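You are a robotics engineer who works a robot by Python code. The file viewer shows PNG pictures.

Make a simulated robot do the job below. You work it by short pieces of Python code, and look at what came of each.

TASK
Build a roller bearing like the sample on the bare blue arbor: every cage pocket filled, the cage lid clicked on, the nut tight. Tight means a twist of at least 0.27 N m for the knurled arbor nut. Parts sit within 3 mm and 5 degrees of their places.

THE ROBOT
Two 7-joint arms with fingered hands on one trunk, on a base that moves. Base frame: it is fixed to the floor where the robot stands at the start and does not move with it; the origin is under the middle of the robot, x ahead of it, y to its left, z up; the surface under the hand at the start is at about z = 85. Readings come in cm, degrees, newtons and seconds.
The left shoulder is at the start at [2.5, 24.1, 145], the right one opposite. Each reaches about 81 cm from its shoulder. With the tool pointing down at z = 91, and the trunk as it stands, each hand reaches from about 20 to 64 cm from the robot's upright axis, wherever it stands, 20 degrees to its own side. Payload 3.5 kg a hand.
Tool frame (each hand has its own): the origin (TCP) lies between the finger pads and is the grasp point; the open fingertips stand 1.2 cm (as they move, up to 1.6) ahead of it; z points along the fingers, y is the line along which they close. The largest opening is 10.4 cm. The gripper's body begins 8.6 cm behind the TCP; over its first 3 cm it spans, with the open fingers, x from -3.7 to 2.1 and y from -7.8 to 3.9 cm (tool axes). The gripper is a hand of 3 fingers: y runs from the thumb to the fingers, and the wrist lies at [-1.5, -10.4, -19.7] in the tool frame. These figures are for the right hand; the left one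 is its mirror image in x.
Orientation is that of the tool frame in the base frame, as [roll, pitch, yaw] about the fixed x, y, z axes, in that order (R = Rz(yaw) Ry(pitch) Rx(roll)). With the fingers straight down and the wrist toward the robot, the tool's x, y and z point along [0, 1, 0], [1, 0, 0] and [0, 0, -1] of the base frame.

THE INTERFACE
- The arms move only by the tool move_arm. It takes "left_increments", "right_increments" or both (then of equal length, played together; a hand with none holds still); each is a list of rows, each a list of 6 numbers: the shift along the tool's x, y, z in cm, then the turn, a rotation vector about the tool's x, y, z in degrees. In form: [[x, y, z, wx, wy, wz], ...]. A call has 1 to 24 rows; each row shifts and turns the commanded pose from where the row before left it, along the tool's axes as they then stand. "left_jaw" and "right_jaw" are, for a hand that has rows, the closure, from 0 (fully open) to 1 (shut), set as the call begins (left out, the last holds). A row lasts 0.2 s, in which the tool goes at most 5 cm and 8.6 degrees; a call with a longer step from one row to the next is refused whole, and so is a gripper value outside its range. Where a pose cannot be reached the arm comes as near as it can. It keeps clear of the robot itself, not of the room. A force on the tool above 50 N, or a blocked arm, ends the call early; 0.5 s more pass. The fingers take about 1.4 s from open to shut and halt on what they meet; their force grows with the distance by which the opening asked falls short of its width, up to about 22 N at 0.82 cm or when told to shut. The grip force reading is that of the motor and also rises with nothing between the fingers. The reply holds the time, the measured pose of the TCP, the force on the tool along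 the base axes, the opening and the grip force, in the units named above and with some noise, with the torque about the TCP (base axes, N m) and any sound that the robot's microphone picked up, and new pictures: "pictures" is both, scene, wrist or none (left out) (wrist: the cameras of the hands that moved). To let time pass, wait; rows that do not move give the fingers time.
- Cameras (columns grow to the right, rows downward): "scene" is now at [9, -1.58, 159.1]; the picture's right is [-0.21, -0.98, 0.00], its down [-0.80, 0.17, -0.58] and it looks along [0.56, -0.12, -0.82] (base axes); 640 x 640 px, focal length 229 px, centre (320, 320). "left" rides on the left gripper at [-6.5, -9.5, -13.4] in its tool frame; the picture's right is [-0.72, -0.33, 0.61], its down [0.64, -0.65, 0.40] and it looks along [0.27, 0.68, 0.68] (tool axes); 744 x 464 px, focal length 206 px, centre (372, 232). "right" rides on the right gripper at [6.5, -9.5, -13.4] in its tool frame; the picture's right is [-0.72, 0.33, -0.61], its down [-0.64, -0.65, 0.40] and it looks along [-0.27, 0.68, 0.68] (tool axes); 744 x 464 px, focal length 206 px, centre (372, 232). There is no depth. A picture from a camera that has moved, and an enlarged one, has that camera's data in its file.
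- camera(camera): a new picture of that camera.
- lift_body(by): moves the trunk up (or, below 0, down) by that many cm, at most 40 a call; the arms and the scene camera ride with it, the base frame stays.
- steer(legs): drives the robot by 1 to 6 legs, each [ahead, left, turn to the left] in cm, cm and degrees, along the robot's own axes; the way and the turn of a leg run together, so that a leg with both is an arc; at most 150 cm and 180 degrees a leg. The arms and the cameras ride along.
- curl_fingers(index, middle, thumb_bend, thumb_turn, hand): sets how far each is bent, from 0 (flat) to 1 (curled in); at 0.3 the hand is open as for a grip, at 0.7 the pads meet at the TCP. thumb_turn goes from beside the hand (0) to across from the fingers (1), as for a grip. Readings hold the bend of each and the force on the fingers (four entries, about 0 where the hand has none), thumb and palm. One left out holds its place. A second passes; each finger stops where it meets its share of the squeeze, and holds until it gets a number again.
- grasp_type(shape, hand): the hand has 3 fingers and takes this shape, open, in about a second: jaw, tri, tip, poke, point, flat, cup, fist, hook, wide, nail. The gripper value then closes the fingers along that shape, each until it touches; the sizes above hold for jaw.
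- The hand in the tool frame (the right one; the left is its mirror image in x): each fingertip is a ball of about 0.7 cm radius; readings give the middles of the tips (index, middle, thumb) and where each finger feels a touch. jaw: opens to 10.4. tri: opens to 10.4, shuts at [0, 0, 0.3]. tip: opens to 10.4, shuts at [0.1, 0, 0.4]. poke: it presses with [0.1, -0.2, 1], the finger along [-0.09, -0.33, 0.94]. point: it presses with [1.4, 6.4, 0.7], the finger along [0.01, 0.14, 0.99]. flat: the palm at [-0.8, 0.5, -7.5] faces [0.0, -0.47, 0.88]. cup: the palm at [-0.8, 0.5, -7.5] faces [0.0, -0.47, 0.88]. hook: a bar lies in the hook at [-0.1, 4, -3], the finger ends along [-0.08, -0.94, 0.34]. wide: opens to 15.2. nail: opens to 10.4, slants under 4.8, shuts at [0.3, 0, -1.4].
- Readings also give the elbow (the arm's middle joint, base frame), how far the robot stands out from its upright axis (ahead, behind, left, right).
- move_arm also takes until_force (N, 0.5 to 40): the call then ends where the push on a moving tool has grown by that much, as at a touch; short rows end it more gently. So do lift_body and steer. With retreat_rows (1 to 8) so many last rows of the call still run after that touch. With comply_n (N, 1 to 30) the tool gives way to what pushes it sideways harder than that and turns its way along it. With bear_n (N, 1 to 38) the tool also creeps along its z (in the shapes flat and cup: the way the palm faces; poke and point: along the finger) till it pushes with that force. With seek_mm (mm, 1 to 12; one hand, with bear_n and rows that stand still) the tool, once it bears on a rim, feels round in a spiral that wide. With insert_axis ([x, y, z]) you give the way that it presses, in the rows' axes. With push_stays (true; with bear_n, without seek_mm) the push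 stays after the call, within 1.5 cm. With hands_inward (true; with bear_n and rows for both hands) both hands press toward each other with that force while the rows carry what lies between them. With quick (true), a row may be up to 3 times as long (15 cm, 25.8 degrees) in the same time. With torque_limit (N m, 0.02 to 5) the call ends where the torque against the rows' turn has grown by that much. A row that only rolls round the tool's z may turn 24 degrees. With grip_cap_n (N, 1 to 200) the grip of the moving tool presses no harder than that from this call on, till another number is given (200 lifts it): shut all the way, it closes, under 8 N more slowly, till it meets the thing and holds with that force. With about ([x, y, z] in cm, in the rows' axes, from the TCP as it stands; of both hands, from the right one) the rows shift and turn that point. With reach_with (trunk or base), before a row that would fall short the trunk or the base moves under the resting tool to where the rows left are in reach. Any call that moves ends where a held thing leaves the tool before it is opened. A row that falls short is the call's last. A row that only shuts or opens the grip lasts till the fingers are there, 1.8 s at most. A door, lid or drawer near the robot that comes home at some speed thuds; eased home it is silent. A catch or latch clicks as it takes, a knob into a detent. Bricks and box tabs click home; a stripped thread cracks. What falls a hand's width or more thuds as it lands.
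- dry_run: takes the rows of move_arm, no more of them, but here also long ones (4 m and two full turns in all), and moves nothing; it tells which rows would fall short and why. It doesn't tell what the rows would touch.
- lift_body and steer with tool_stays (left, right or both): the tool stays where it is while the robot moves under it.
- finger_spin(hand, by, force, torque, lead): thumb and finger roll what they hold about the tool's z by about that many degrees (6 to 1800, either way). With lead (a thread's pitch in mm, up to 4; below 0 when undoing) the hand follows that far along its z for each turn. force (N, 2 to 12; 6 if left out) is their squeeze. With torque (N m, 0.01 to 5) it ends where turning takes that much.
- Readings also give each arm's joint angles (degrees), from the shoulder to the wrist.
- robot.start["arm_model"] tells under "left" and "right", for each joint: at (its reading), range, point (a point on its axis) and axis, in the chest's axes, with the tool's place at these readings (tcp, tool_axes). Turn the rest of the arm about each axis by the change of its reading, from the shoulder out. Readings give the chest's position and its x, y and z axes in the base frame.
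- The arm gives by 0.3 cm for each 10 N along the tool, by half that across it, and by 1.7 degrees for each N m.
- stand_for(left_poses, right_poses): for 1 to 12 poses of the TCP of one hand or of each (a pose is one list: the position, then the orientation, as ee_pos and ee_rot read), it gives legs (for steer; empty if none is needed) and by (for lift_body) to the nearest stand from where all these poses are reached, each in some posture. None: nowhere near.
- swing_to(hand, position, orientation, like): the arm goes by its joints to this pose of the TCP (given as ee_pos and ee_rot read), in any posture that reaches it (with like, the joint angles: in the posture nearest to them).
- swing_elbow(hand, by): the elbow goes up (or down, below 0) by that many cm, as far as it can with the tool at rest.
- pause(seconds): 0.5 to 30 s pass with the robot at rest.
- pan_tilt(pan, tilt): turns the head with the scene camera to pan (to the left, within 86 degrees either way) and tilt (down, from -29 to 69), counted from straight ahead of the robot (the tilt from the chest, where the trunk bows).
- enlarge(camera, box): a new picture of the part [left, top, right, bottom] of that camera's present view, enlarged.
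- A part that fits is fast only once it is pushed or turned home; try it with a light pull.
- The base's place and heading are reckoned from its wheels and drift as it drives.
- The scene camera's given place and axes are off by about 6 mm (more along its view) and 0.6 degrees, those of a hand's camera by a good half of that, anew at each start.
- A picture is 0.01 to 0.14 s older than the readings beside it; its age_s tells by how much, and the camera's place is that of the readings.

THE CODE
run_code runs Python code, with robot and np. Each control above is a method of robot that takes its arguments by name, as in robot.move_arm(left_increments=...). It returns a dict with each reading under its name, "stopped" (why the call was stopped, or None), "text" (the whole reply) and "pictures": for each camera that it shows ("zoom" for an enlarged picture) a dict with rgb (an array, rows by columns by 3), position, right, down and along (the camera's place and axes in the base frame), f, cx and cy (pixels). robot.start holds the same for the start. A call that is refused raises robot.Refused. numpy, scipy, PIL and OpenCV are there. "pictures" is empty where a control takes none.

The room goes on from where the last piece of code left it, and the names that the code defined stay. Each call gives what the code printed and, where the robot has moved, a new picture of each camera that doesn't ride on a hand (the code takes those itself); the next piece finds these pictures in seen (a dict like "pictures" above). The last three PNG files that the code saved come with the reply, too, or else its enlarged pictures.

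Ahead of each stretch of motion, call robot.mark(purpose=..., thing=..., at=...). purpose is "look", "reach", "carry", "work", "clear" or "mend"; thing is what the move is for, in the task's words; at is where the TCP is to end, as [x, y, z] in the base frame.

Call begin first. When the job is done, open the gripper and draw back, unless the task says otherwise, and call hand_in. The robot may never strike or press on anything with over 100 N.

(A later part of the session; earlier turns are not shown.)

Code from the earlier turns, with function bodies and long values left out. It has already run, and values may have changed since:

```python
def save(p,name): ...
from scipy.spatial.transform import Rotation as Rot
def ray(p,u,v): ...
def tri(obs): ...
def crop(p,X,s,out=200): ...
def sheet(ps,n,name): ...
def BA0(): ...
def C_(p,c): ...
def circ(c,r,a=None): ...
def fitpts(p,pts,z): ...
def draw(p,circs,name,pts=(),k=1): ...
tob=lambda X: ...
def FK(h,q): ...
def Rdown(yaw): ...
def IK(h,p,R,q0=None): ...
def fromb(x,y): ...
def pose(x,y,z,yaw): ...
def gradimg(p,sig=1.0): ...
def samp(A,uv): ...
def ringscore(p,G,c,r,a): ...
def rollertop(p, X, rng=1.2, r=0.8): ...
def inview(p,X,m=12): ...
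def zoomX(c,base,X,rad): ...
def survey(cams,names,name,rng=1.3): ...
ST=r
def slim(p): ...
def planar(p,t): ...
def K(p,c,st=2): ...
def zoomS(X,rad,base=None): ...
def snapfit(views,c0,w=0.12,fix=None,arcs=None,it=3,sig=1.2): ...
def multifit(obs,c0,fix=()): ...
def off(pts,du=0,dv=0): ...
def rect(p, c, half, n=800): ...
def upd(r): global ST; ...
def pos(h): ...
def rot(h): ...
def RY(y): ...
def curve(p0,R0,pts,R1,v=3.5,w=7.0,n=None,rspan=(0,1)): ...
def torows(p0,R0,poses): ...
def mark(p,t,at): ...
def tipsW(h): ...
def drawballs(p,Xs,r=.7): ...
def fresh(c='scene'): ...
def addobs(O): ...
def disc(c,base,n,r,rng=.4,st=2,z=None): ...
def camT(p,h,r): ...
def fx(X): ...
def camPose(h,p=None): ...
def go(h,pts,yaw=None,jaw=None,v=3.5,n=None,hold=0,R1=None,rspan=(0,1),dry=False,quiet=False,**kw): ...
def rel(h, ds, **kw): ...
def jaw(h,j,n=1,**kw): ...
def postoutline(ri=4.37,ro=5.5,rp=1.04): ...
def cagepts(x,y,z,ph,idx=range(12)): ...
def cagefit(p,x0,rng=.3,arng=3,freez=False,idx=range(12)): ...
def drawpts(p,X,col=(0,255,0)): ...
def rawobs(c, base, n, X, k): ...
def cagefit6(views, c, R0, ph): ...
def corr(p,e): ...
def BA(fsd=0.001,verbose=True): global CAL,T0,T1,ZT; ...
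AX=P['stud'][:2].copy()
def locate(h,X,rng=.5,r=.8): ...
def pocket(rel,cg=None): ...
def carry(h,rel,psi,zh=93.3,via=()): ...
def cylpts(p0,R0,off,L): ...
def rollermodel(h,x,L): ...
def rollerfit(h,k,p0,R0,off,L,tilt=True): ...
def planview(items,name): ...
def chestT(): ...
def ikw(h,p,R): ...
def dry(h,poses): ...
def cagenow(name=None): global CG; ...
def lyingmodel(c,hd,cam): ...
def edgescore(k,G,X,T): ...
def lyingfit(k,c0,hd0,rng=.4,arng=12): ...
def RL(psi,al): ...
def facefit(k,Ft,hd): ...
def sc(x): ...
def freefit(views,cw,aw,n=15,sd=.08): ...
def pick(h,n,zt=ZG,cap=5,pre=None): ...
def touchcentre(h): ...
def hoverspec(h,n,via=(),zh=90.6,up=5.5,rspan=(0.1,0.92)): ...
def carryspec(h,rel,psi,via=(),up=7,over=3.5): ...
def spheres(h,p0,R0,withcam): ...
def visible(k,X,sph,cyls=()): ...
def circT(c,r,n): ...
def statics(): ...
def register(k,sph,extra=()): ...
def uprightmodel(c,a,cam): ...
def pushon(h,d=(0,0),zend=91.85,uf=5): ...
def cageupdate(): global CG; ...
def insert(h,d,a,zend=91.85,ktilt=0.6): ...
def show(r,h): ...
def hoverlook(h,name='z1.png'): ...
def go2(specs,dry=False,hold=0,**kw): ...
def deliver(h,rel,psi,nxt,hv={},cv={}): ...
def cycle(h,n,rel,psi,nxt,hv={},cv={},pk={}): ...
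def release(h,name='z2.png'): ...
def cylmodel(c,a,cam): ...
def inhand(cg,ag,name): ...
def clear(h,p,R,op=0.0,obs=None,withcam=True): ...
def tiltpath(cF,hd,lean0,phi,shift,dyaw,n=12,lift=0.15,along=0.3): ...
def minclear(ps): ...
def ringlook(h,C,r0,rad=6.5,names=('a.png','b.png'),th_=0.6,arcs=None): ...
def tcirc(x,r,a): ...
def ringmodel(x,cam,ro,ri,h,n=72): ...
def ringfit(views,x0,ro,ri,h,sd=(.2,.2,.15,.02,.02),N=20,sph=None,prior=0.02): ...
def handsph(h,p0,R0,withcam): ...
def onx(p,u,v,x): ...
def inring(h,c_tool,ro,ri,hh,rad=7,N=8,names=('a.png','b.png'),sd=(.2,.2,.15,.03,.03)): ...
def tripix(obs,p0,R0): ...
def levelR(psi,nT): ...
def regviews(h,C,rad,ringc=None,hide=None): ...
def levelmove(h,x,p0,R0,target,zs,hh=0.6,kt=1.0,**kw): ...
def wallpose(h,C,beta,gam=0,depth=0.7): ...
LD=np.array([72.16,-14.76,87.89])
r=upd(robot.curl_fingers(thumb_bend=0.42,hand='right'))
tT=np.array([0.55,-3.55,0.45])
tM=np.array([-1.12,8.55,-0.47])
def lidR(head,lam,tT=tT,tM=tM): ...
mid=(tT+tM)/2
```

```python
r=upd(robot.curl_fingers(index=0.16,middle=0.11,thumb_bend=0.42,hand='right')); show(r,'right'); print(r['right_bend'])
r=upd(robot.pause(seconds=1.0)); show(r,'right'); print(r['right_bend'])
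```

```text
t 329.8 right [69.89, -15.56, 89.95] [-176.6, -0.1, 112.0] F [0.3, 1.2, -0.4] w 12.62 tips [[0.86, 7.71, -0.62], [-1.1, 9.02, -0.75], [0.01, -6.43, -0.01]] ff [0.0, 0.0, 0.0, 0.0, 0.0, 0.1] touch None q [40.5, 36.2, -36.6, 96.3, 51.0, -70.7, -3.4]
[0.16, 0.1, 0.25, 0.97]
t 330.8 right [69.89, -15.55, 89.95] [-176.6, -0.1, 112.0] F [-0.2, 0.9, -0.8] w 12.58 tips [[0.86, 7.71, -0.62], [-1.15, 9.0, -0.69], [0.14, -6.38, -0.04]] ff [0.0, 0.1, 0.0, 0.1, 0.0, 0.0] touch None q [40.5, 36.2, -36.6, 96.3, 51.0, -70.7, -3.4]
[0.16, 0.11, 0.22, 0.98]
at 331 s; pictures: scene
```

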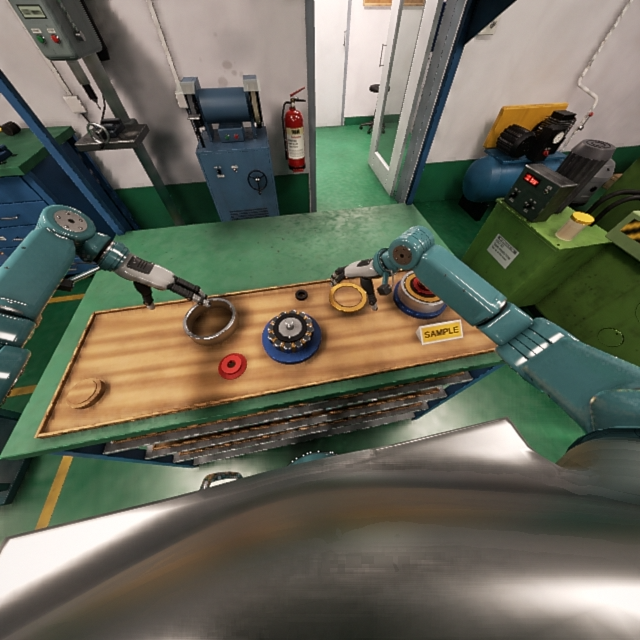

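```python
r=upd(robot.curl_fingers(thumb_bend=0.5,hand='right')); show(r,'right'); print(r['right_bend'])
r=upd(robot.pause(seconds=1.0)); show(r,'right'); print(r['right_bend'])
ks=zoomS(pos('right')+[0,0,3],9,fresh('scene')); save(ks,'a.png')
```

```text
t 332.1 right [69.89, -15.56, 89.95] [-176.6, -0.1, 112.0] F [0.4, 0.5, 0.7] w 12.17 tips [[0.86, 7.71, -0.62], [-1.15, 9.0, -0.69], [0.39, -6.1, 0.07]] ff [0.1, 0.0, 0.0, 0.0, 0.0, 0.0] touch None q [40.5, 36.2, -36.6, 96.3, 51.0, -70.7, -3.4]
[0.16, 0.11, 0.33, 0.99]
t 333.1 right [69.89, -15.55, 89.95] [-176.6, -0.1, 112.0] F [0.0, 0.1, -1.2] w 12.22 tips [[0.86, 7.71, -0.62], [-1.15, 9.0, -0.69], [0.33, -6.01, 0.16]] ff [0.0, 0.0, 0.1, 0.1, 0.0, 0.0] touch None q [40.5, 36.2, -36.6, 96.3, 51.0, -70.7, -3.4]
[0.16, 0.11, 0.25, 0.96]
at 333 s; pictures: scene, a.png
```

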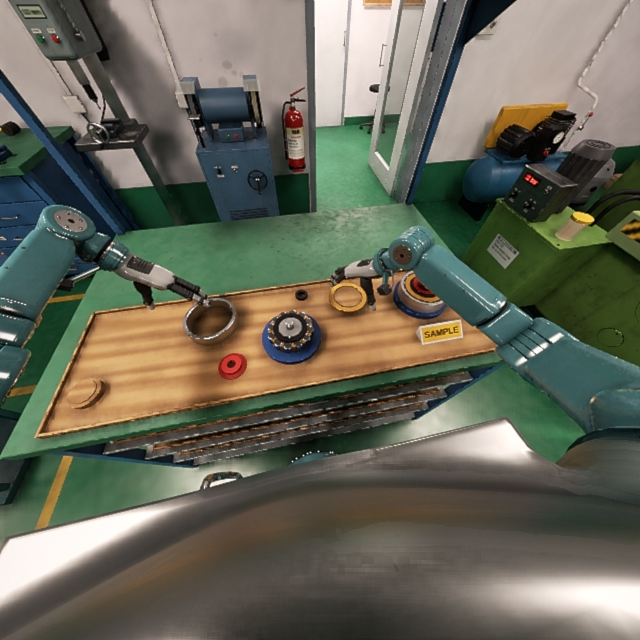

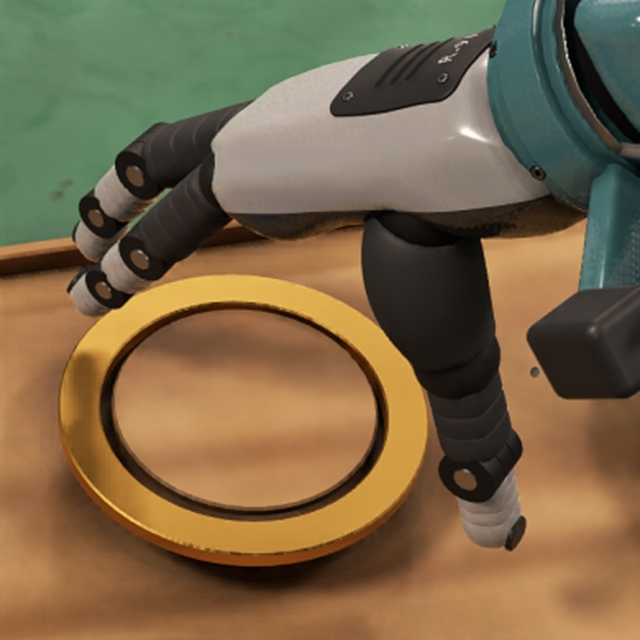

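```python
r=upd(robot.pause(seconds=1.5)); show(r,'right'); print(r['right_bend'])
```

```text
t 334.6 right [69.89, -15.55, 89.95] [-176.6, -0.1, 112.0] F [-0.6, 0.3, -0.5] w 12.22 tips [[0.86, 7.71, -0.62], [-1.15, 9.0, -0.69], [0.14, -5.98, 0.25]] ff [0.1, 0.0, 0.0, 0.0, 0.1, 0.0] touch None q [40.5, 36.2, -36.6, 96.3, 51.0, -70.7, -3.4]
[0.16, 0.11, 0.26, 0.96]
at 335 s; pictures: scene
```

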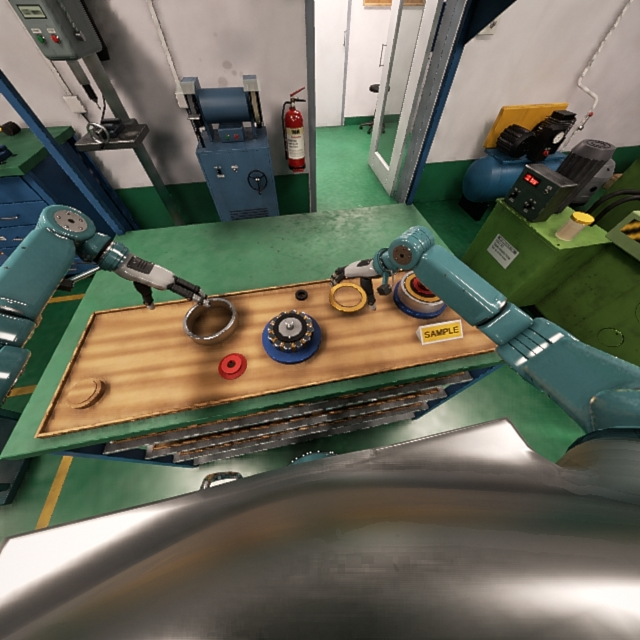

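```python
r=upd(robot.move_arm(right_increments=[[0,0,0.1,0,0,0]],grip_cap_n=16)); show(r,'right'); print(r['right_bend'],r['right_shape'])
r=upd(robot.curl_fingers(index=0.08,middle=0.11,thumb_bend=0.42,hand='right')); show(r,'right'); print(r['right_bend'])
```

```text
t 335.3 right [69.74, -15.6, 89.84] [-176.6, -0.1, 112.2] F [0.0, 0.0, 1.0] w 11.44 tips [[0.77, 7.67, -0.54], [-1.15, 9.0, -0.69], [0.28, -5.24, 0.23]] ff [0.1, 0.0, 0.1, 0.1, 0.0, 0.1] touch None q [40.3, 36.2, -36.6, 96.3, 50.8, -70.5, -3.4]
[0.17, 0.11, 0.33, 1.0] fingers
t 336.6 right [69.74, -15.59, 89.86] [-176.6, -0.1, 112.0] F [-0.4, -0.3, -0.3] w 12.3 tips [[0.89, 7.88, -0.8], [-1.15, 9.0, -0.69], [0.46, -5.91, 0.16]] ff [0.0, 0.0, 0.1, 0.1, 0.1, 0.1] touch None q [40.3, 36.2, -36.6, 96.3, 50.8, -70.5, -3.4]
[0.14, 0.11, 0.33, 1.0]
at 337 s; pictures: scene
```

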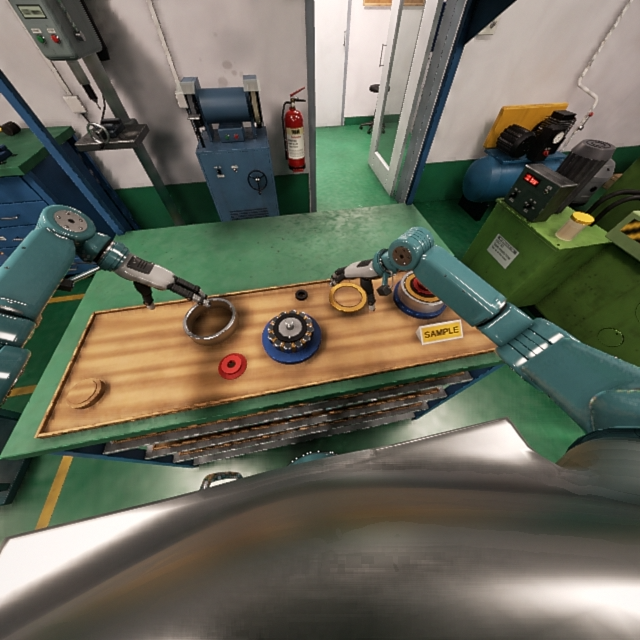

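```python
r=upd(robot.pause(seconds=1.0)); show(r,'right'); print(r['right_bend'])
r=upd(robot.curl_fingers(thumb_bend=0.45,hand='right')); show(r,'right'); print(r['right_bend'])
```

```text
t 337.6 right [69.74, -15.59, 89.86] [-176.6, -0.1, 112.0] F [-0.2, 0.6, 0.4] w 13.27 tips [[1.0, 8.68, -1.47], [-1.15, 9.0, -0.69], [0.52, -5.97, 0.13]] ff [0.1, 0.0, 0.0, 0.0, 0.1, 0.0] touch None q [40.3, 36.2, -36.6, 96.3, 50.8, -70.5, -3.4]
[0.07, 0.11, 0.33, 1.0]
t 338.5 right [69.74, -15.59, 89.86] [-176.6, -0.1, 112.0] F [0.1, 1.0, 0.7] w 13.44 tips [[0.98, 8.93, -1.57], [-1.15, 9.0, -0.69], [0.71, -5.96, 0.13]] ff [0.1, 0.1, 0.1, 0.1, 0.1, 0.1] touch None q [40.3, 36.2, -36.6, 96.3, 50.9, -70.5, -3.4]
[0.06, 0.11, 0.32, 1.0]
at 339 s; pictures: scene
```

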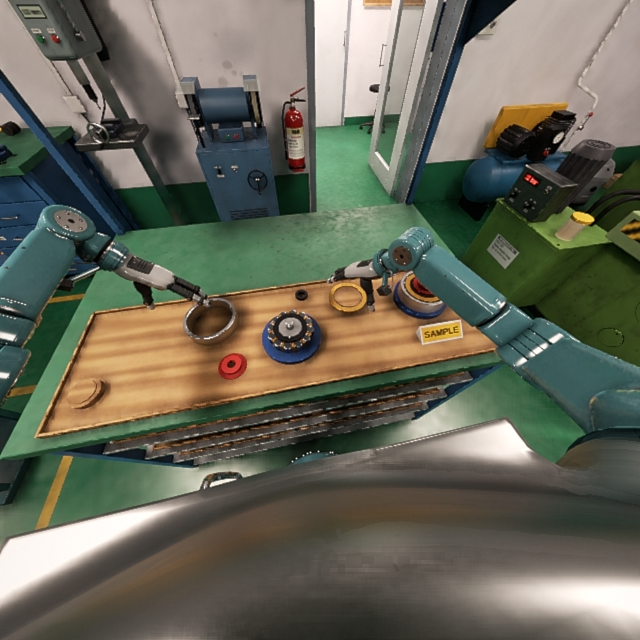

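```python
tT=np.array([0.75,-3.7,0.43]); tM=np.array([-1.13,8.42,-0.42]); mid=(tT+tM)/2
RLid=lidR(14.3,4)
b=fresh('right'); p0,R0=camPose('right',b); k=K(zoomX('right',b,LD,7.5),'right')
x,s,ims=ringfit([k],[*LD,0,0],5.51,4.34,0.5,sph=[handsph('right',p0,R0,False)],N=14,sd=(.2,.2,.06,.003,.003)); print(x,s)
g=x[:3]-[0,0,0.27]-RLid@mid
mark('reach','cage lid',g)
r=go('right',[g+[0,0,1.0],g],R1=RLid,v=1.0,until_force=3)
b=fresh('right'); p0,R0=camPose('right',b); k=K(zoomX('right',b,LD,7.5),'right'); ks=zoomS(LD,9,fresh('scene'))
x,s,ims=ringfit([k],[*LD,0,0],5.51,4.34,0.5,sph=[handsph('right',p0,R0,False)],N=14,sd=(.2,.2,.1,.003,.003)); print(x,s,'mid in tool',R0.T@(x[:3]-[0,0,.25]-p0),mid,'scene',R0.T@(LD-[0,0,.25]-p0)); save(ims[0],'a.png')
draw(ks,[[*LD,5.5]],'b.png',[p0+R0@t for t in r['right_fingertips']])
```

```text
[ 72.09 -14.86  87.92   0.    -0.  ] 3.336855979301658
t 339.9 right [69.92, -15.61, 87.89] [-176.2, -4.4, 112.1] F [1.2, -0.2, -0.1] w 13.49 tips [[0.98, 8.93, -1.57], [-1.15, 9.0, -0.69], [0.71, -5.96, 0.13]] ff [0.0, 0.1, 0.1, 0.1, 0.0, 0.0] touch None q [39.8, 34.8, -36.1, 90.4, 55.1, -68.1, -7.3]
   cam-pose [ 69.9  -15.64  87.79] err [ 0.06 -0.06 -0.03] rot err [-0.14 -0.01 -0.15]
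[ 72.19 -14.95  87.91   0.    -0.  ] 3.0942447329246536 mid in tool [-0.23  2.38 -0.05] [-0.19  2.36  0.01] scene [-0.04  2.43 -0.01]
at 340 s; pictures: scene, a.png, b.png
```

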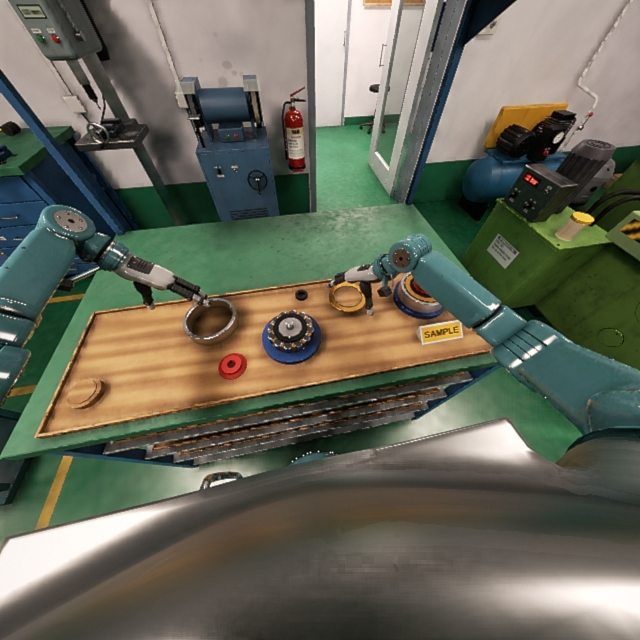

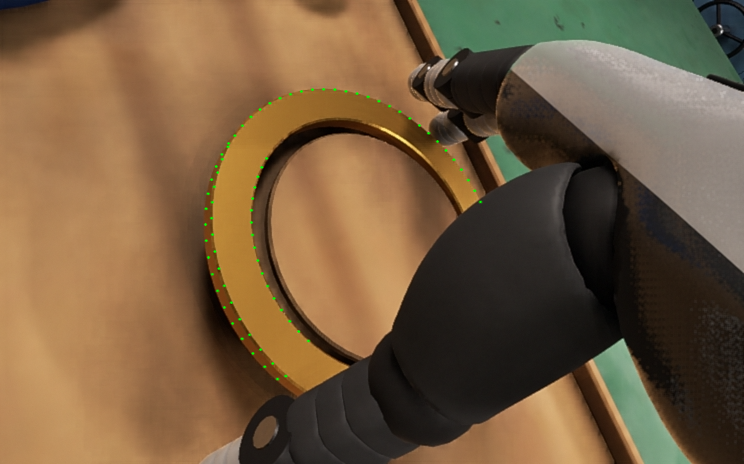

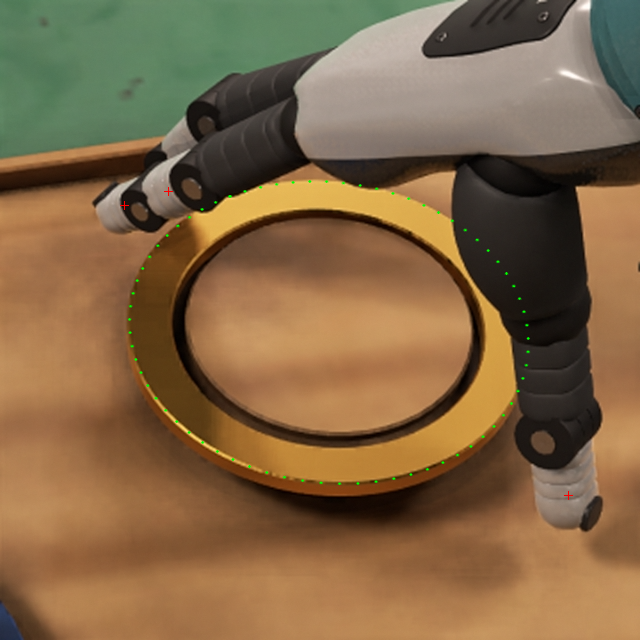

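```python
r=upd(robot.curl_fingers(thumb_bend=0.55,hand='right')); show(r,'right'); print(r['right_bend'])
r=upd(robot.curl_fingers(middle=0.245,thumb_bend=0.55,hand='right')); show(r,'right'); print(r['right_bend'])
```

```text
t 341.2 right [69.91, -15.62, 87.87] [-176.2, -4.4, 112.1] F [-0.2, 0.0, 0.3] w 12.47 tips [[0.98, 8.93, -1.57], [-1.15, 9.0, -0.69], [0.35, -4.96, 0.39]] ff [0.0, 0.1, 0.0, 0.1, 0.0, 0.0] touch None q [39.8, 34.9, -36.1, 90.4, 55.0, -68.1, -7.3]
[0.06, 0.11, 0.33, 1.0]
t 342.3 right [70.26, -15.41, 87.96] [-176.5, -4.4, 112.3] F [6.4, 1.8, 0.5] w 12.56 tips [[0.98, 8.93, -1.57], [-1.13, 8.02, -0.16], [0.71, -4.98, 0.43]] ff [0.0, 6.8, 0.0, 0.0, 0.0, 0.0] touch [None, [-1.13, 7.5, -0.34], None] q [40.0, 34.7, -36.1, 90.3, 55.1, -67.9, -7.4]
[0.06, 0.18, 0.33, 1.0]
at 342 s; pictures: scene
```

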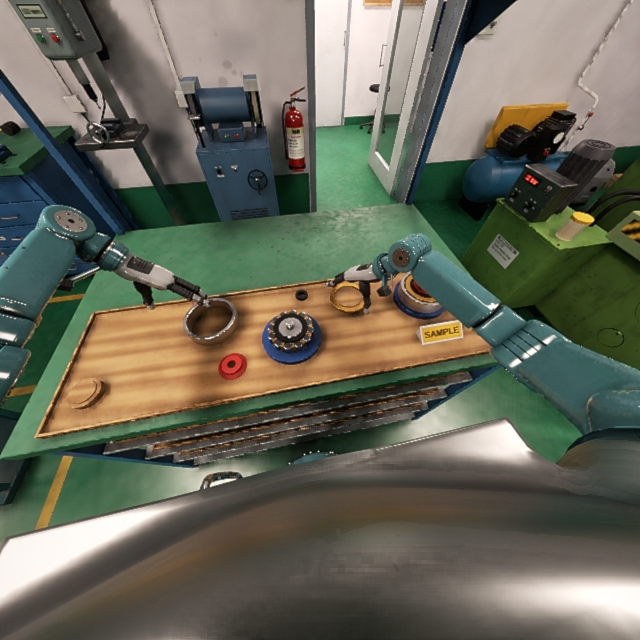

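```python
r=upd(robot.curl_fingers(thumb_bend=0.63,hand='right')); show(r,'right'); print(r['right_bend'])
r=upd(robot.pause(seconds=0.6)); show(r,'right'); print(r['right_bend'])
```

```text
t 343.6 right [70.26, -15.41, 87.97] [-176.5, -4.4, 112.3] F [6.1, 1.9, 0.7] w 12.07 tips [[0.98, 8.93, -1.57], [-1.13, 8.02, -0.16], [0.09, -4.55, 0.47]] ff [0.1, 6.6, 0.0, 0.0, 0.0, 0.0] touch [None, [-1.11, 7.5, -0.37], None] q [40.0, 34.7, -36.1, 90.3, 55.1, -67.9, -7.4]
[0.06, 0.18, 0.33, 1.0]
t 344.2 right [70.26, -15.41, 87.97] [-176.5, -4.4, 112.3] F [6.4, 1.8, 0.0] w 12.19 tips [[0.98, 8.93, -1.57], [-1.13, 8.02, -0.16], [0.04, -4.61, 0.49]] ff [0.0, 6.6, 0.0, 0.0, 0.0, 0.1] touch [None, [-1.08, 7.51, -0.4], None] q [40.0, 34.7, -36.1, 90.3, 55.1, -67.9, -7.5]
[0.06, 0.18, 0.33, 1.0]
at 344 s; pictures: scene
```

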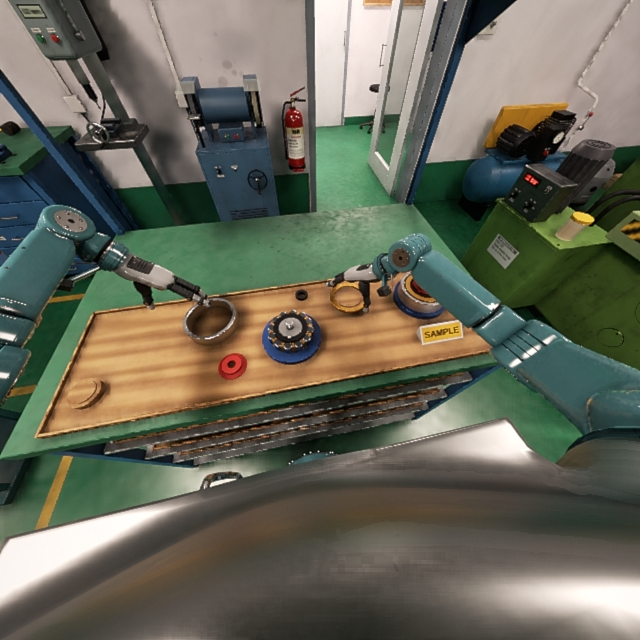

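```python
r=upd(robot.curl_fingers(thumb_bend=0.72,hand='right')); show(r,'right'); print(r['right_bend'])
```

```text
t 345.4 right [69.83, -15.54, 87.89] [-176.1, -4.4, 112.1] F [-0.5, 0.4, 2.8] w 11.31 tips [[0.98, 8.93, -1.57], [-1.17, 8.23, -0.26], [0.02, -3.61, 0.56]] ff [0.1, 11.1, 0.1, 0.0, 12.0, 0.0] touch [None, [-1.14, 7.88, -0.55], [0.08, -3.21, 0.14]] q [39.9, 34.9, -36.1, 90.5, 55.1, -68.3, -7.2]
[0.06, 0.16, 0.02, 1.0]
at 345 s; pictures: scene
```

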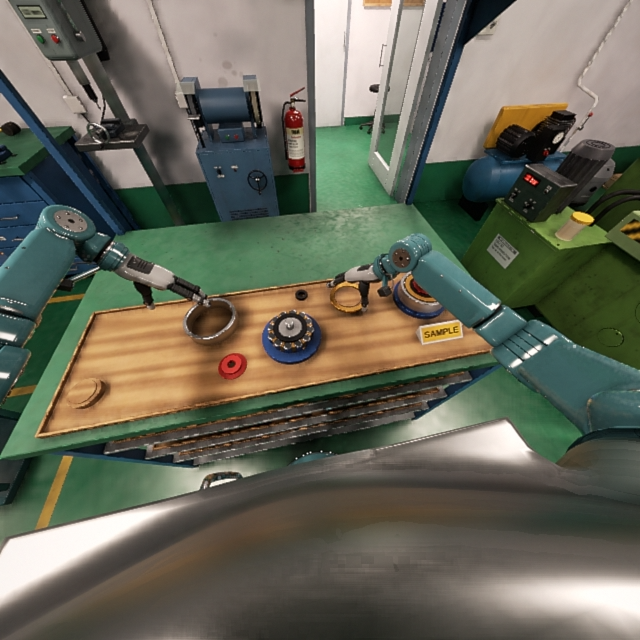

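```python
b=fresh('right'); p0,R0=camPose('right',b); Sb=fresh('scene'); tips=np.array(ST['right_fingertips']); tw=[p0+R0@t for t in tips]
kt=K(zoomX('right',b,tw[2]+[0,0,.7],3),'right'); kf=K(zoomX('right',b,tw[1]+[0,0,.7],3),'right'); kst=zoomS(tw[2]+[0,0,.7],3,Sb); ksf=zoomS(tw[1]+[0,0,.7],3,Sb)
sheet([draw(kt,[],None,tw),draw(kf,[],None,tw)],2,'a.png'); sheet([draw(kst,[],None,tw),draw(ksf,[],None,tw)],2,'b.png')
```

```text
at 345 s; pictures: a.png, b.png
```

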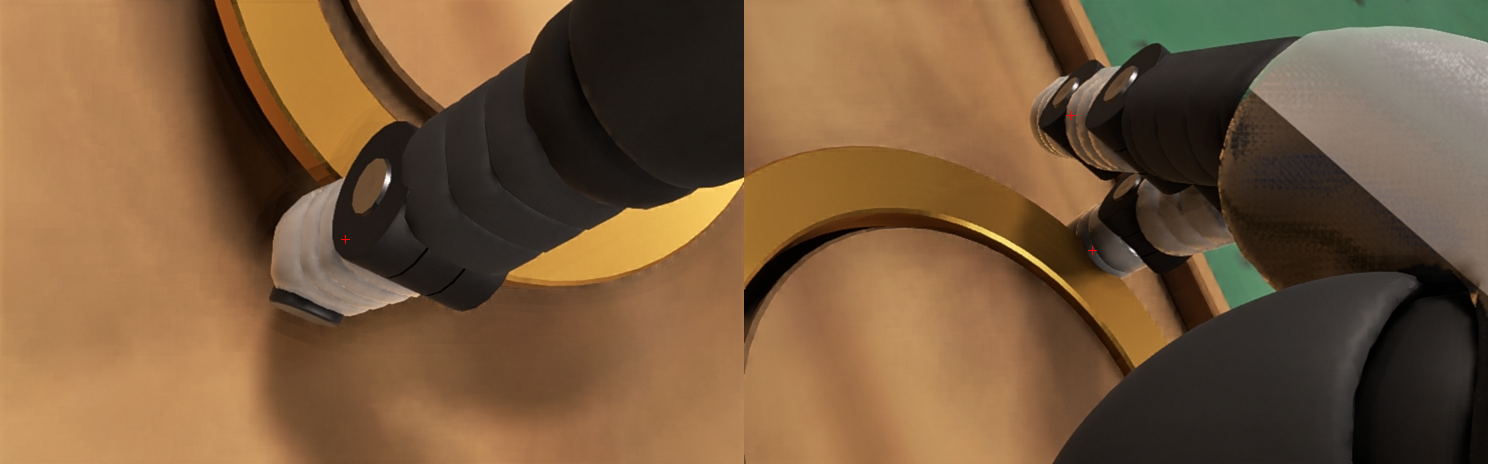

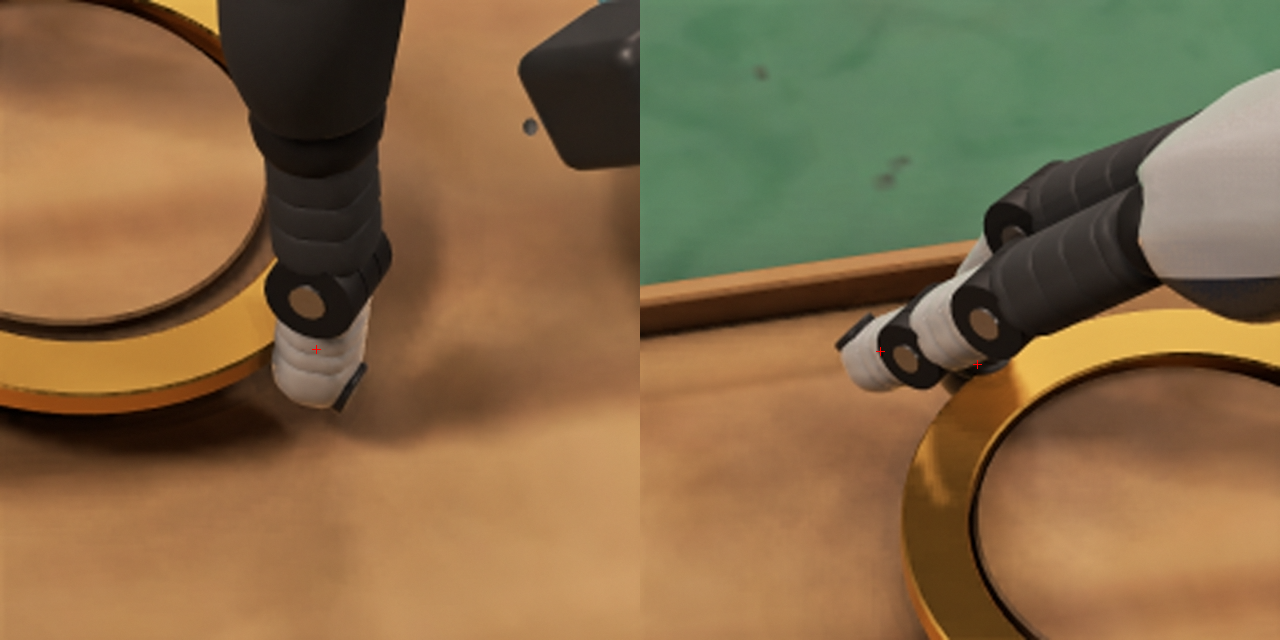

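```python
u=RY(14.3)[:,1]
Xt=tri([(kt,372,185),(kst,307,300)]); print('thumb IP',R0.T@(Xt[0]-p0),Xt[1]); d=Xt[0]-tw[2]; print(' slant inward',np.degrees(np.arctan2(-d@u,d[2])))
d=ray(kf,1126-744,186); o=R0.T@(kf['position']-p0); d=R0.T@d
for xx in (-0.45,-0.25):
    Xm=o+d*(xx-o[0])/d[0]; print('middle DIP',Xm,np.degrees(np.arctan2(Xm[1]-tips[1][1],tips[1][2]-Xm[2]))+3.8)
```

```text
thumb IP [ 0.88 -3.67 -1.35] [0.03, 0.03]
 slant inward 0.5356418349292371
middle DIP [-0.45  8.2  -1.8 ] 2.598857262884218
middle DIP [-0.25  7.69 -2.14] -12.3329993006557
at 345 s; pictures: none, as the robot has not moved
```

```python
mark('carry','cage lid',[65.5,4.5,91.2])
r=rel('right',[[0,0,.15],[0,0,.35],[0,0,.6],[0,0,.5]])
x,p0,R0,k,ks=inring('right',[-0.45,2.33,-0.2],5.51,4.34,0.5,rad=8,sd=(.2,.2,.15,.04,.06),N=14)
```

```text
t 346.6 right [69.84, -15.7, 89.54] [-176.1, -4.4, 112.1] F [0.5, -0.1, -2.4] w 11.33 tips [[0.98, 8.93, -1.57], [-1.17, 8.23, -0.26], [0.02, -3.61, 0.56]] ff [0.1, 11.8, 0.0, 0.0, 11.6, 0.1] touch [None, [-1.1, 7.81, -0.51], [-0.02, -3.26, 0.21]] q [41.0, 35.5, -35.6, 92.3, 55.7, -70.5, -6.0]
   cam-pose [ 69.85 -15.67  89.39]
ring [ 72.22 -15.23  89.29] tilt deg [-0.51  0.23] 6.11 tool [-0.49  2.37 -0.1 ] TCP [ 69.85 -15.67  89.39]
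at 347 s; pictures: scene, a.png, b.png
```

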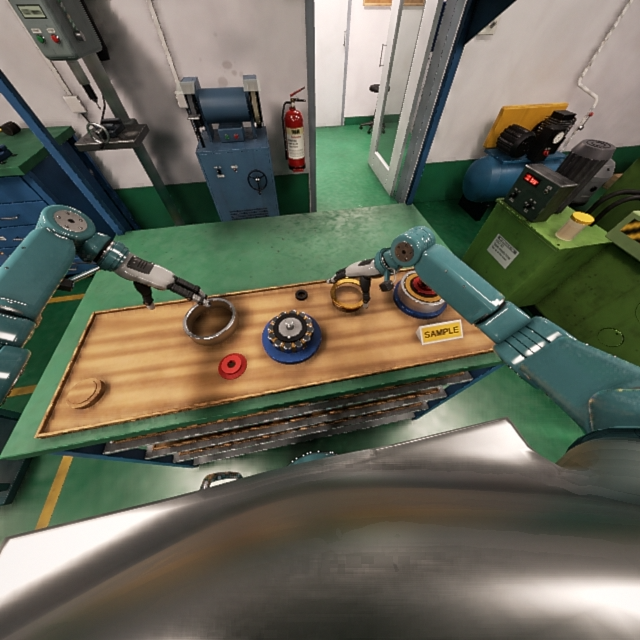

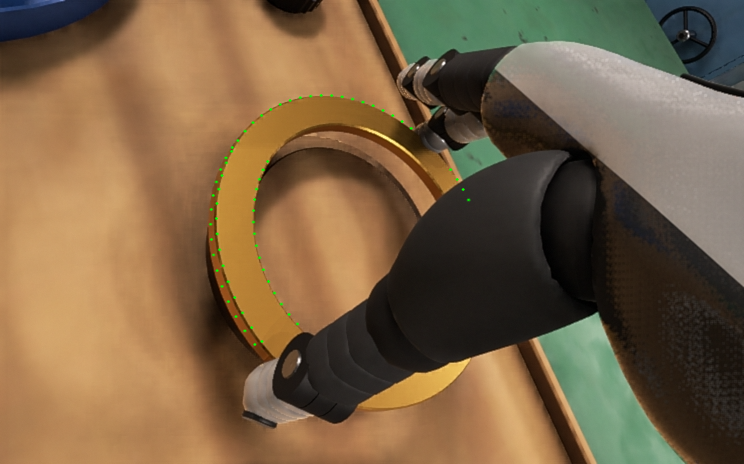

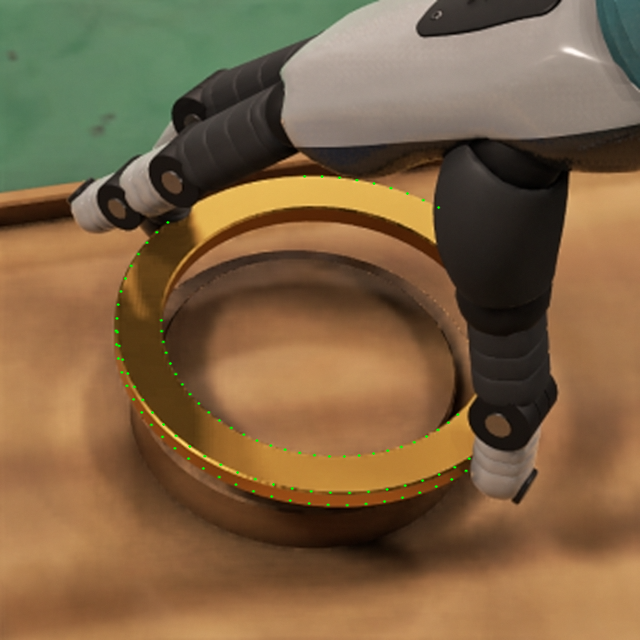

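```python
cT=np.array([-0.52,2.33,-0.17]); nT=R0.T@np.array([x[3]*.7,x[4]*.7,1.]); nT/=np.linalg.norm(nT)
R1=Rot.from_euler('z',-2,degrees=True).as_matrix()@R0; n=R1@nT; R1=Rot.from_rotvec(np.cross(n,[0,0,1])).as_matrix()@R1
g=np.array([*AX,92.35])-R1@cT
pts=[p0+[0,0,8.5],g+[0,0,6.5],g]
path=curve(p0,R0,pts,R1,2.8); print(np.array([p+R@cT for p,R in path]))
mark('carry','cage lid',g-[0,0,1.2])
r=go('right',pts,R1=R1,v=2.8,hold=1)
vs,p0,R0=regviews('right',np.array([*AX,91.0]),8.5,hide=[(AX,4.3,90.5,91.3),(AX,5.6,91.8,92.4)])
x,s,ims=ringfit([v[0] for v in vs],[*AX,92.35,0.0,0.0],5.51,4.34,0.5,sph=[v[1] for v in vs],N=16,sd=(.2,.2,.15,.03,.03))
print(x[:3],np.degrees(x[3:]),s,'tool',R0.T@(x[:3]-p0),'to axis',AX-x[:2])
save(ims[0],'a.png'); save(ims[1],'b.png'); save(ims[2],'c.png')
```

```text
[[ 72.21 -15.26  89.83]
 [ 72.18 -15.14  91.24]
 [ 72.04 -14.5   93.46]
 [ 71.71 -13.03  95.58]
 [ 71.25 -10.93  97.05]
 [ 70.72  -8.52  97.9 ]
 [ 70.16  -6.    98.29]
 [ 69.6   -3.45  98.39]
 [ 69.04  -0.9   98.2 ]
 [ 68.5    1.57  97.57]
 [ 68.03   3.71  96.17]
 [ 67.78   4.82  94.19]
 [ 67.73   5.05  92.81]
 [ 67.73   5.06  92.35]]
t 349.7 right [65.19, 4.79, 92.5] [-175.9, -4.9, 110.5] F [0.3, -0.5, -2.2] w 11.32 tips [[0.98, 8.93, -1.57], [-1.17, 8.23, -0.26], [0.02, -3.61, 0.56]] ff [0.0, 11.5, 0.0, 0.0, 11.3, 0.0] touch [None, [-1.11, 7.9, -0.53], [0.11, -3.24, 0.24]] q [41.7, 19.5, -51.5, 112.9, 33.2, -84.8, 27.9]
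   cam-pose [65.32  4.69 92.61] err [-0.03 -0.06  0.22] rot err [0.33 0.05 0.44]
view 0 reg [ 0.08 -0.11  0.  ] 4.26 121
view 1 reg [0. 0. 0.] 0 0
view 2 reg [0.05 0.29 0.  ] 5.02 254
[67.63  5.2  92.42] [-0.46  0.85] 10.746791636152027 tool [-0.48  2.38 -0.02] to axis [ 0.09 -0.14]
at 350 s; pictures: scene, a.png, b.png, c.png
```

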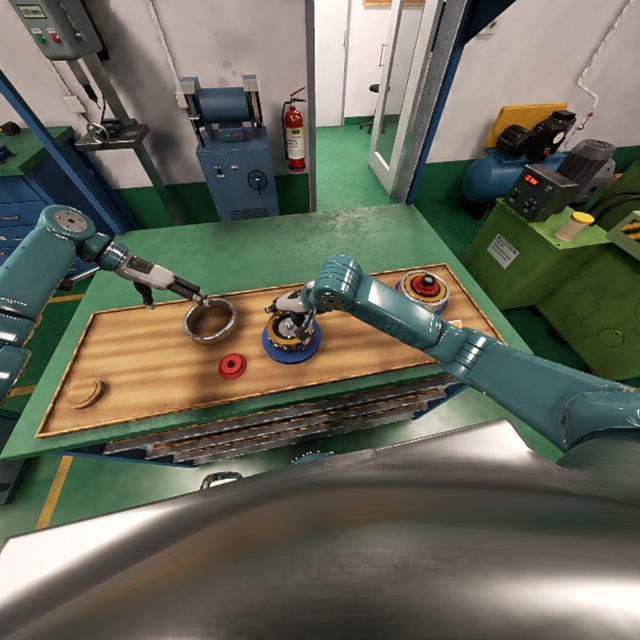

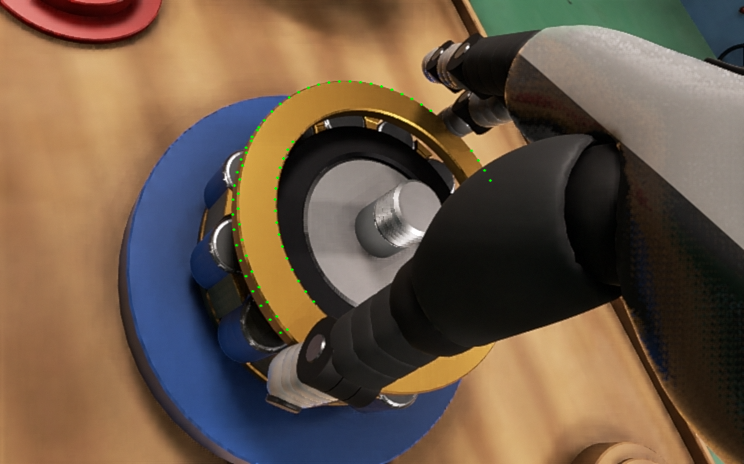

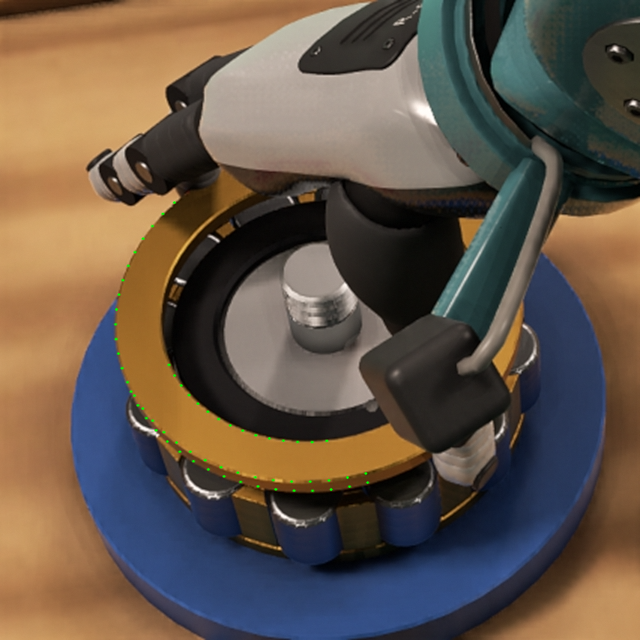

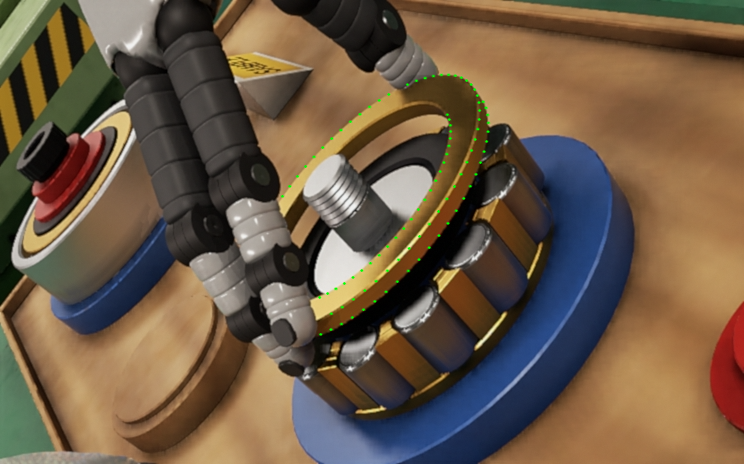

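```python
r=levelmove('right',x,p0,R0,[67.75,5.06],[0.1,0.3,0.45,0.6,0.75,0.9,1.05,1.2,1.35,1.5,1.62],hh=0.5,until_force=4)
vs,p0,R0=regviews('right',np.array([*AX,91.0]),8.5,hide=[(AX,4.3,90.5,91.3),(AX,5.6,90.6,91.3)])
c=p0+R0@[-0.5,2.36,-0.1]
x,s,ims=ringfit([v[0] for v in vs],[*c,0.0,0.0],5.51,4.34,0.5,sph=[v[1] for v in vs],N=16,sd=(.12,.12,.15,.03,.03))
print(x[:3],np.degrees(x[3:]),s,'tool',R0.T@(x[:3]-p0),'to axis',AX-x[:2])
save(ims[0],'a.png'); save(ims[1],'b.png'); save(ims[2],'c.png')
```

```text
t 352.5 right [65.44, 4.53, 91.38] [-176.0, -5.7, 110.5] F [0.9, 0.5, -0.1] w 11.29 tips [[0.98, 8.93, -1.57], [-1.17, 8.23, -0.26], [0.02, -3.61, 0.56]] ff [0.0, 11.6, 0.0, 0.0, 11.4, 0.0] touch [None, [-1.08, 7.87, -0.48], [0.11, -3.09, 0.19]] q [40.4, 19.9, -51.4, 111.5, 33.1, -82.4, 26.9]
   > stopped in row 11 (right hand): the force on the tool changed by as much as was asked; the commanded pose now lies on the row's line, as far along as the tool got
view 0 reg [ 0.03 -0.14  0.  ] 5.23 136
view 1 reg [0. 0. 0.] 0 0
view 2 reg [0.07 0.31 0.  ] 5.33 151
[67.75  5.06 91.25] [-0.34  0.6 ] 10.654094412207591 tool [-0.43  2.26 -0.19] to axis [-0.02  0.  ]
at 352 s; pictures: scene, a.png, b.png, c.png
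```

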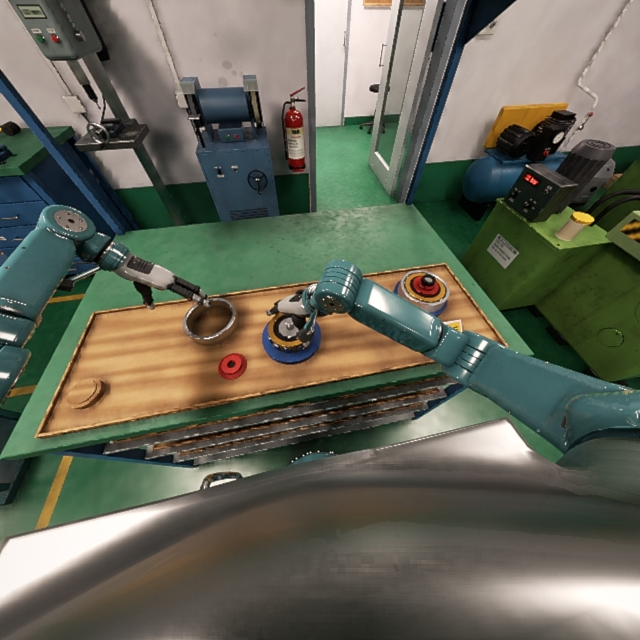

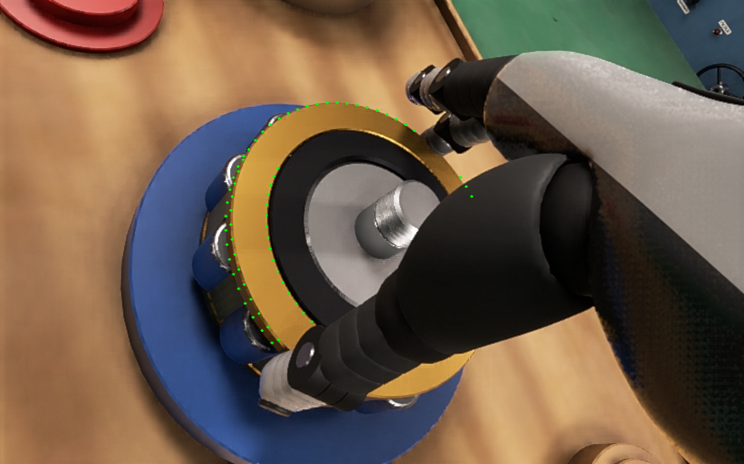

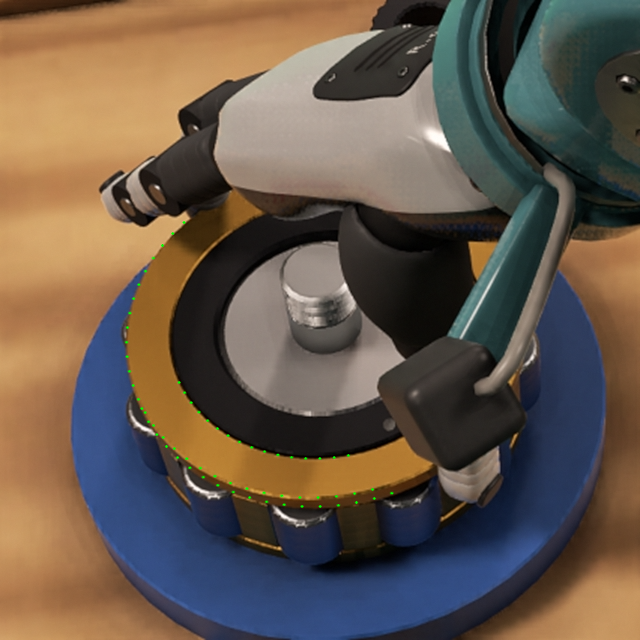

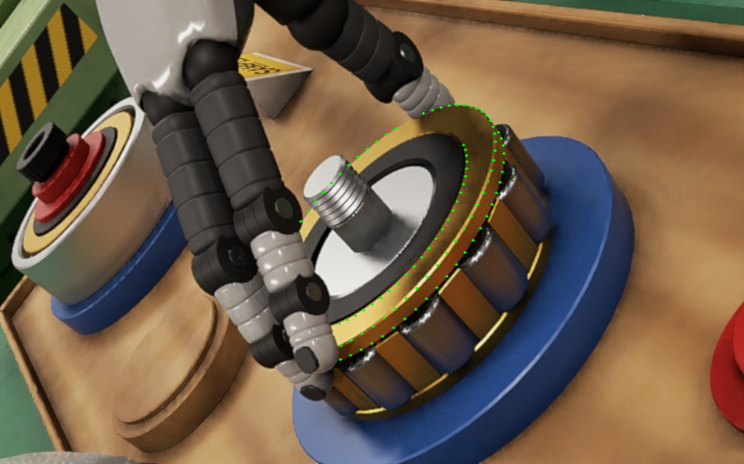

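```python
mark('work','cage lid',pos('right')-[0,0,.3])
r=rel('right',[[0,0,-.1]]*7+[[0,0,0]]*2,until_force=14)
vs,p0,R0=regviews('right',np.array([*AX,91.0]),8.5,hide=[(AX,4.3,90.5,91.3),(AX,5.6,90.6,91.3)])
x,s,ims=ringfit([v[0] for v in vs],[*AX,91.15,0.0,0.0],5.51,4.34,0.5,sph=[v[1] for v in vs],N=16,sd=(.08,.08,.15,.02,.02))
print(x[:3],np.degrees(x[3:]),s,'tool',R0.T@(x[:3]-p0),'to axis',AX-x[:2])
save(ims[0],'a.png'); save(ims[2],'c.png')
```

```text
t 354.4 right [65.6, 4.6, 91.07] [-176.3, -5.5, 110.6] F [-3.1, -0.7, 9.6] w 11.41 tips [[0.98, 8.93, -1.57], [-1.17, 8.23, -0.26], [0.02, -3.61, 0.56]] ff [0.0, 9.7, 0.0, 0.0, 13.6, 0.0] touch [None, [-1.16, 7.87, -0.71], [0.12, -3.14, 0.04]] q [40.2, 19.9, -51.5, 111.0, 32.7, -81.5, 26.6]
   cam-pose [65.5   4.66 91.04]
view 0 reg [-0.11 -0.03  0.  ] 5.18 134
view 1 reg [0. 0. 0.] 0 0
view 2 reg [0.07 0.14 0.  ] 5.45 156
[67.79  5.08 91.25] [-0.5   0.68] 10.226978021914544 tool [-0.38  2.16 -0.39] to axis [-0.07 -0.02]
at 354 s; pictures: scene, a.png, c.png
```

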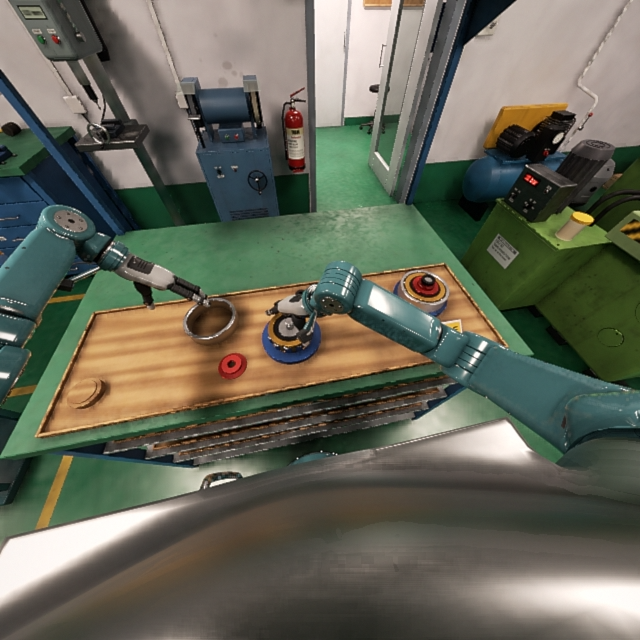

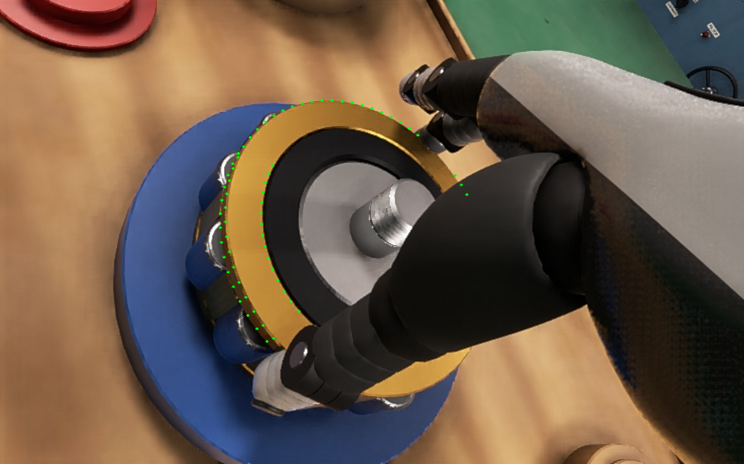

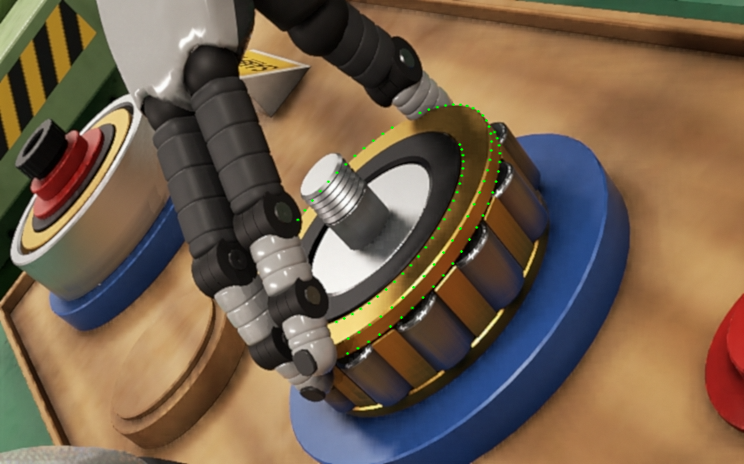

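```python
r=rel('right',[[-.05,0,.15],[-.05,0,.15]])
mark('clear','cage lid',pos('right')+[0,0,2.5])
r=upd(robot.curl_fingers(middle=0.10,thumb_bend=0.42,hand='right')); show(r,'right'); print(r['right_bend'])
if max(r['right_finger forces'])>0.6:
    r=upd(robot.pause(seconds=0.7)); show(r,'right'); print(r['right_bend'])
```

```text
t 355.0 right [65.55, 4.58, 91.14] [-176.3, -5.6, 110.6] F [-0.4, 0.9, 5.8] w 11.35 tips [[0.98, 8.93, -1.57], [-1.17, 8.23, -0.26], [0.02, -3.61, 0.56]] ff [0.1, 10.8, 0.1, 0.0, 11.7, 0.1] touch [None, [-1.04, 7.76, -0.63], [0.13, -3.22, 0.11]] q [40.2, 20.0, -51.5, 111.3, 32.9, -81.8, 26.7]
   cam-pose [65.39  4.56 91.11]
t 355.9 right [65.36, 4.62, 90.81] [-175.7, -6.0, 110.5] F [0.1, -0.4, 0.3] w 12.33 tips [[0.98, 8.93, -1.57], [-1.11, 9.08, -0.79], [-0.73, -4.7, 0.39]] ff [0.0, 0.0, 0.1, 0.0, 0.0, 0.0] touch None q [40.1, 19.9, -51.4, 110.7, 33.3, -81.7, 26.5]
   > heard: snap
[0.06, 0.1, 0.33, 1.0]
at 356 s; pictures: scene
```

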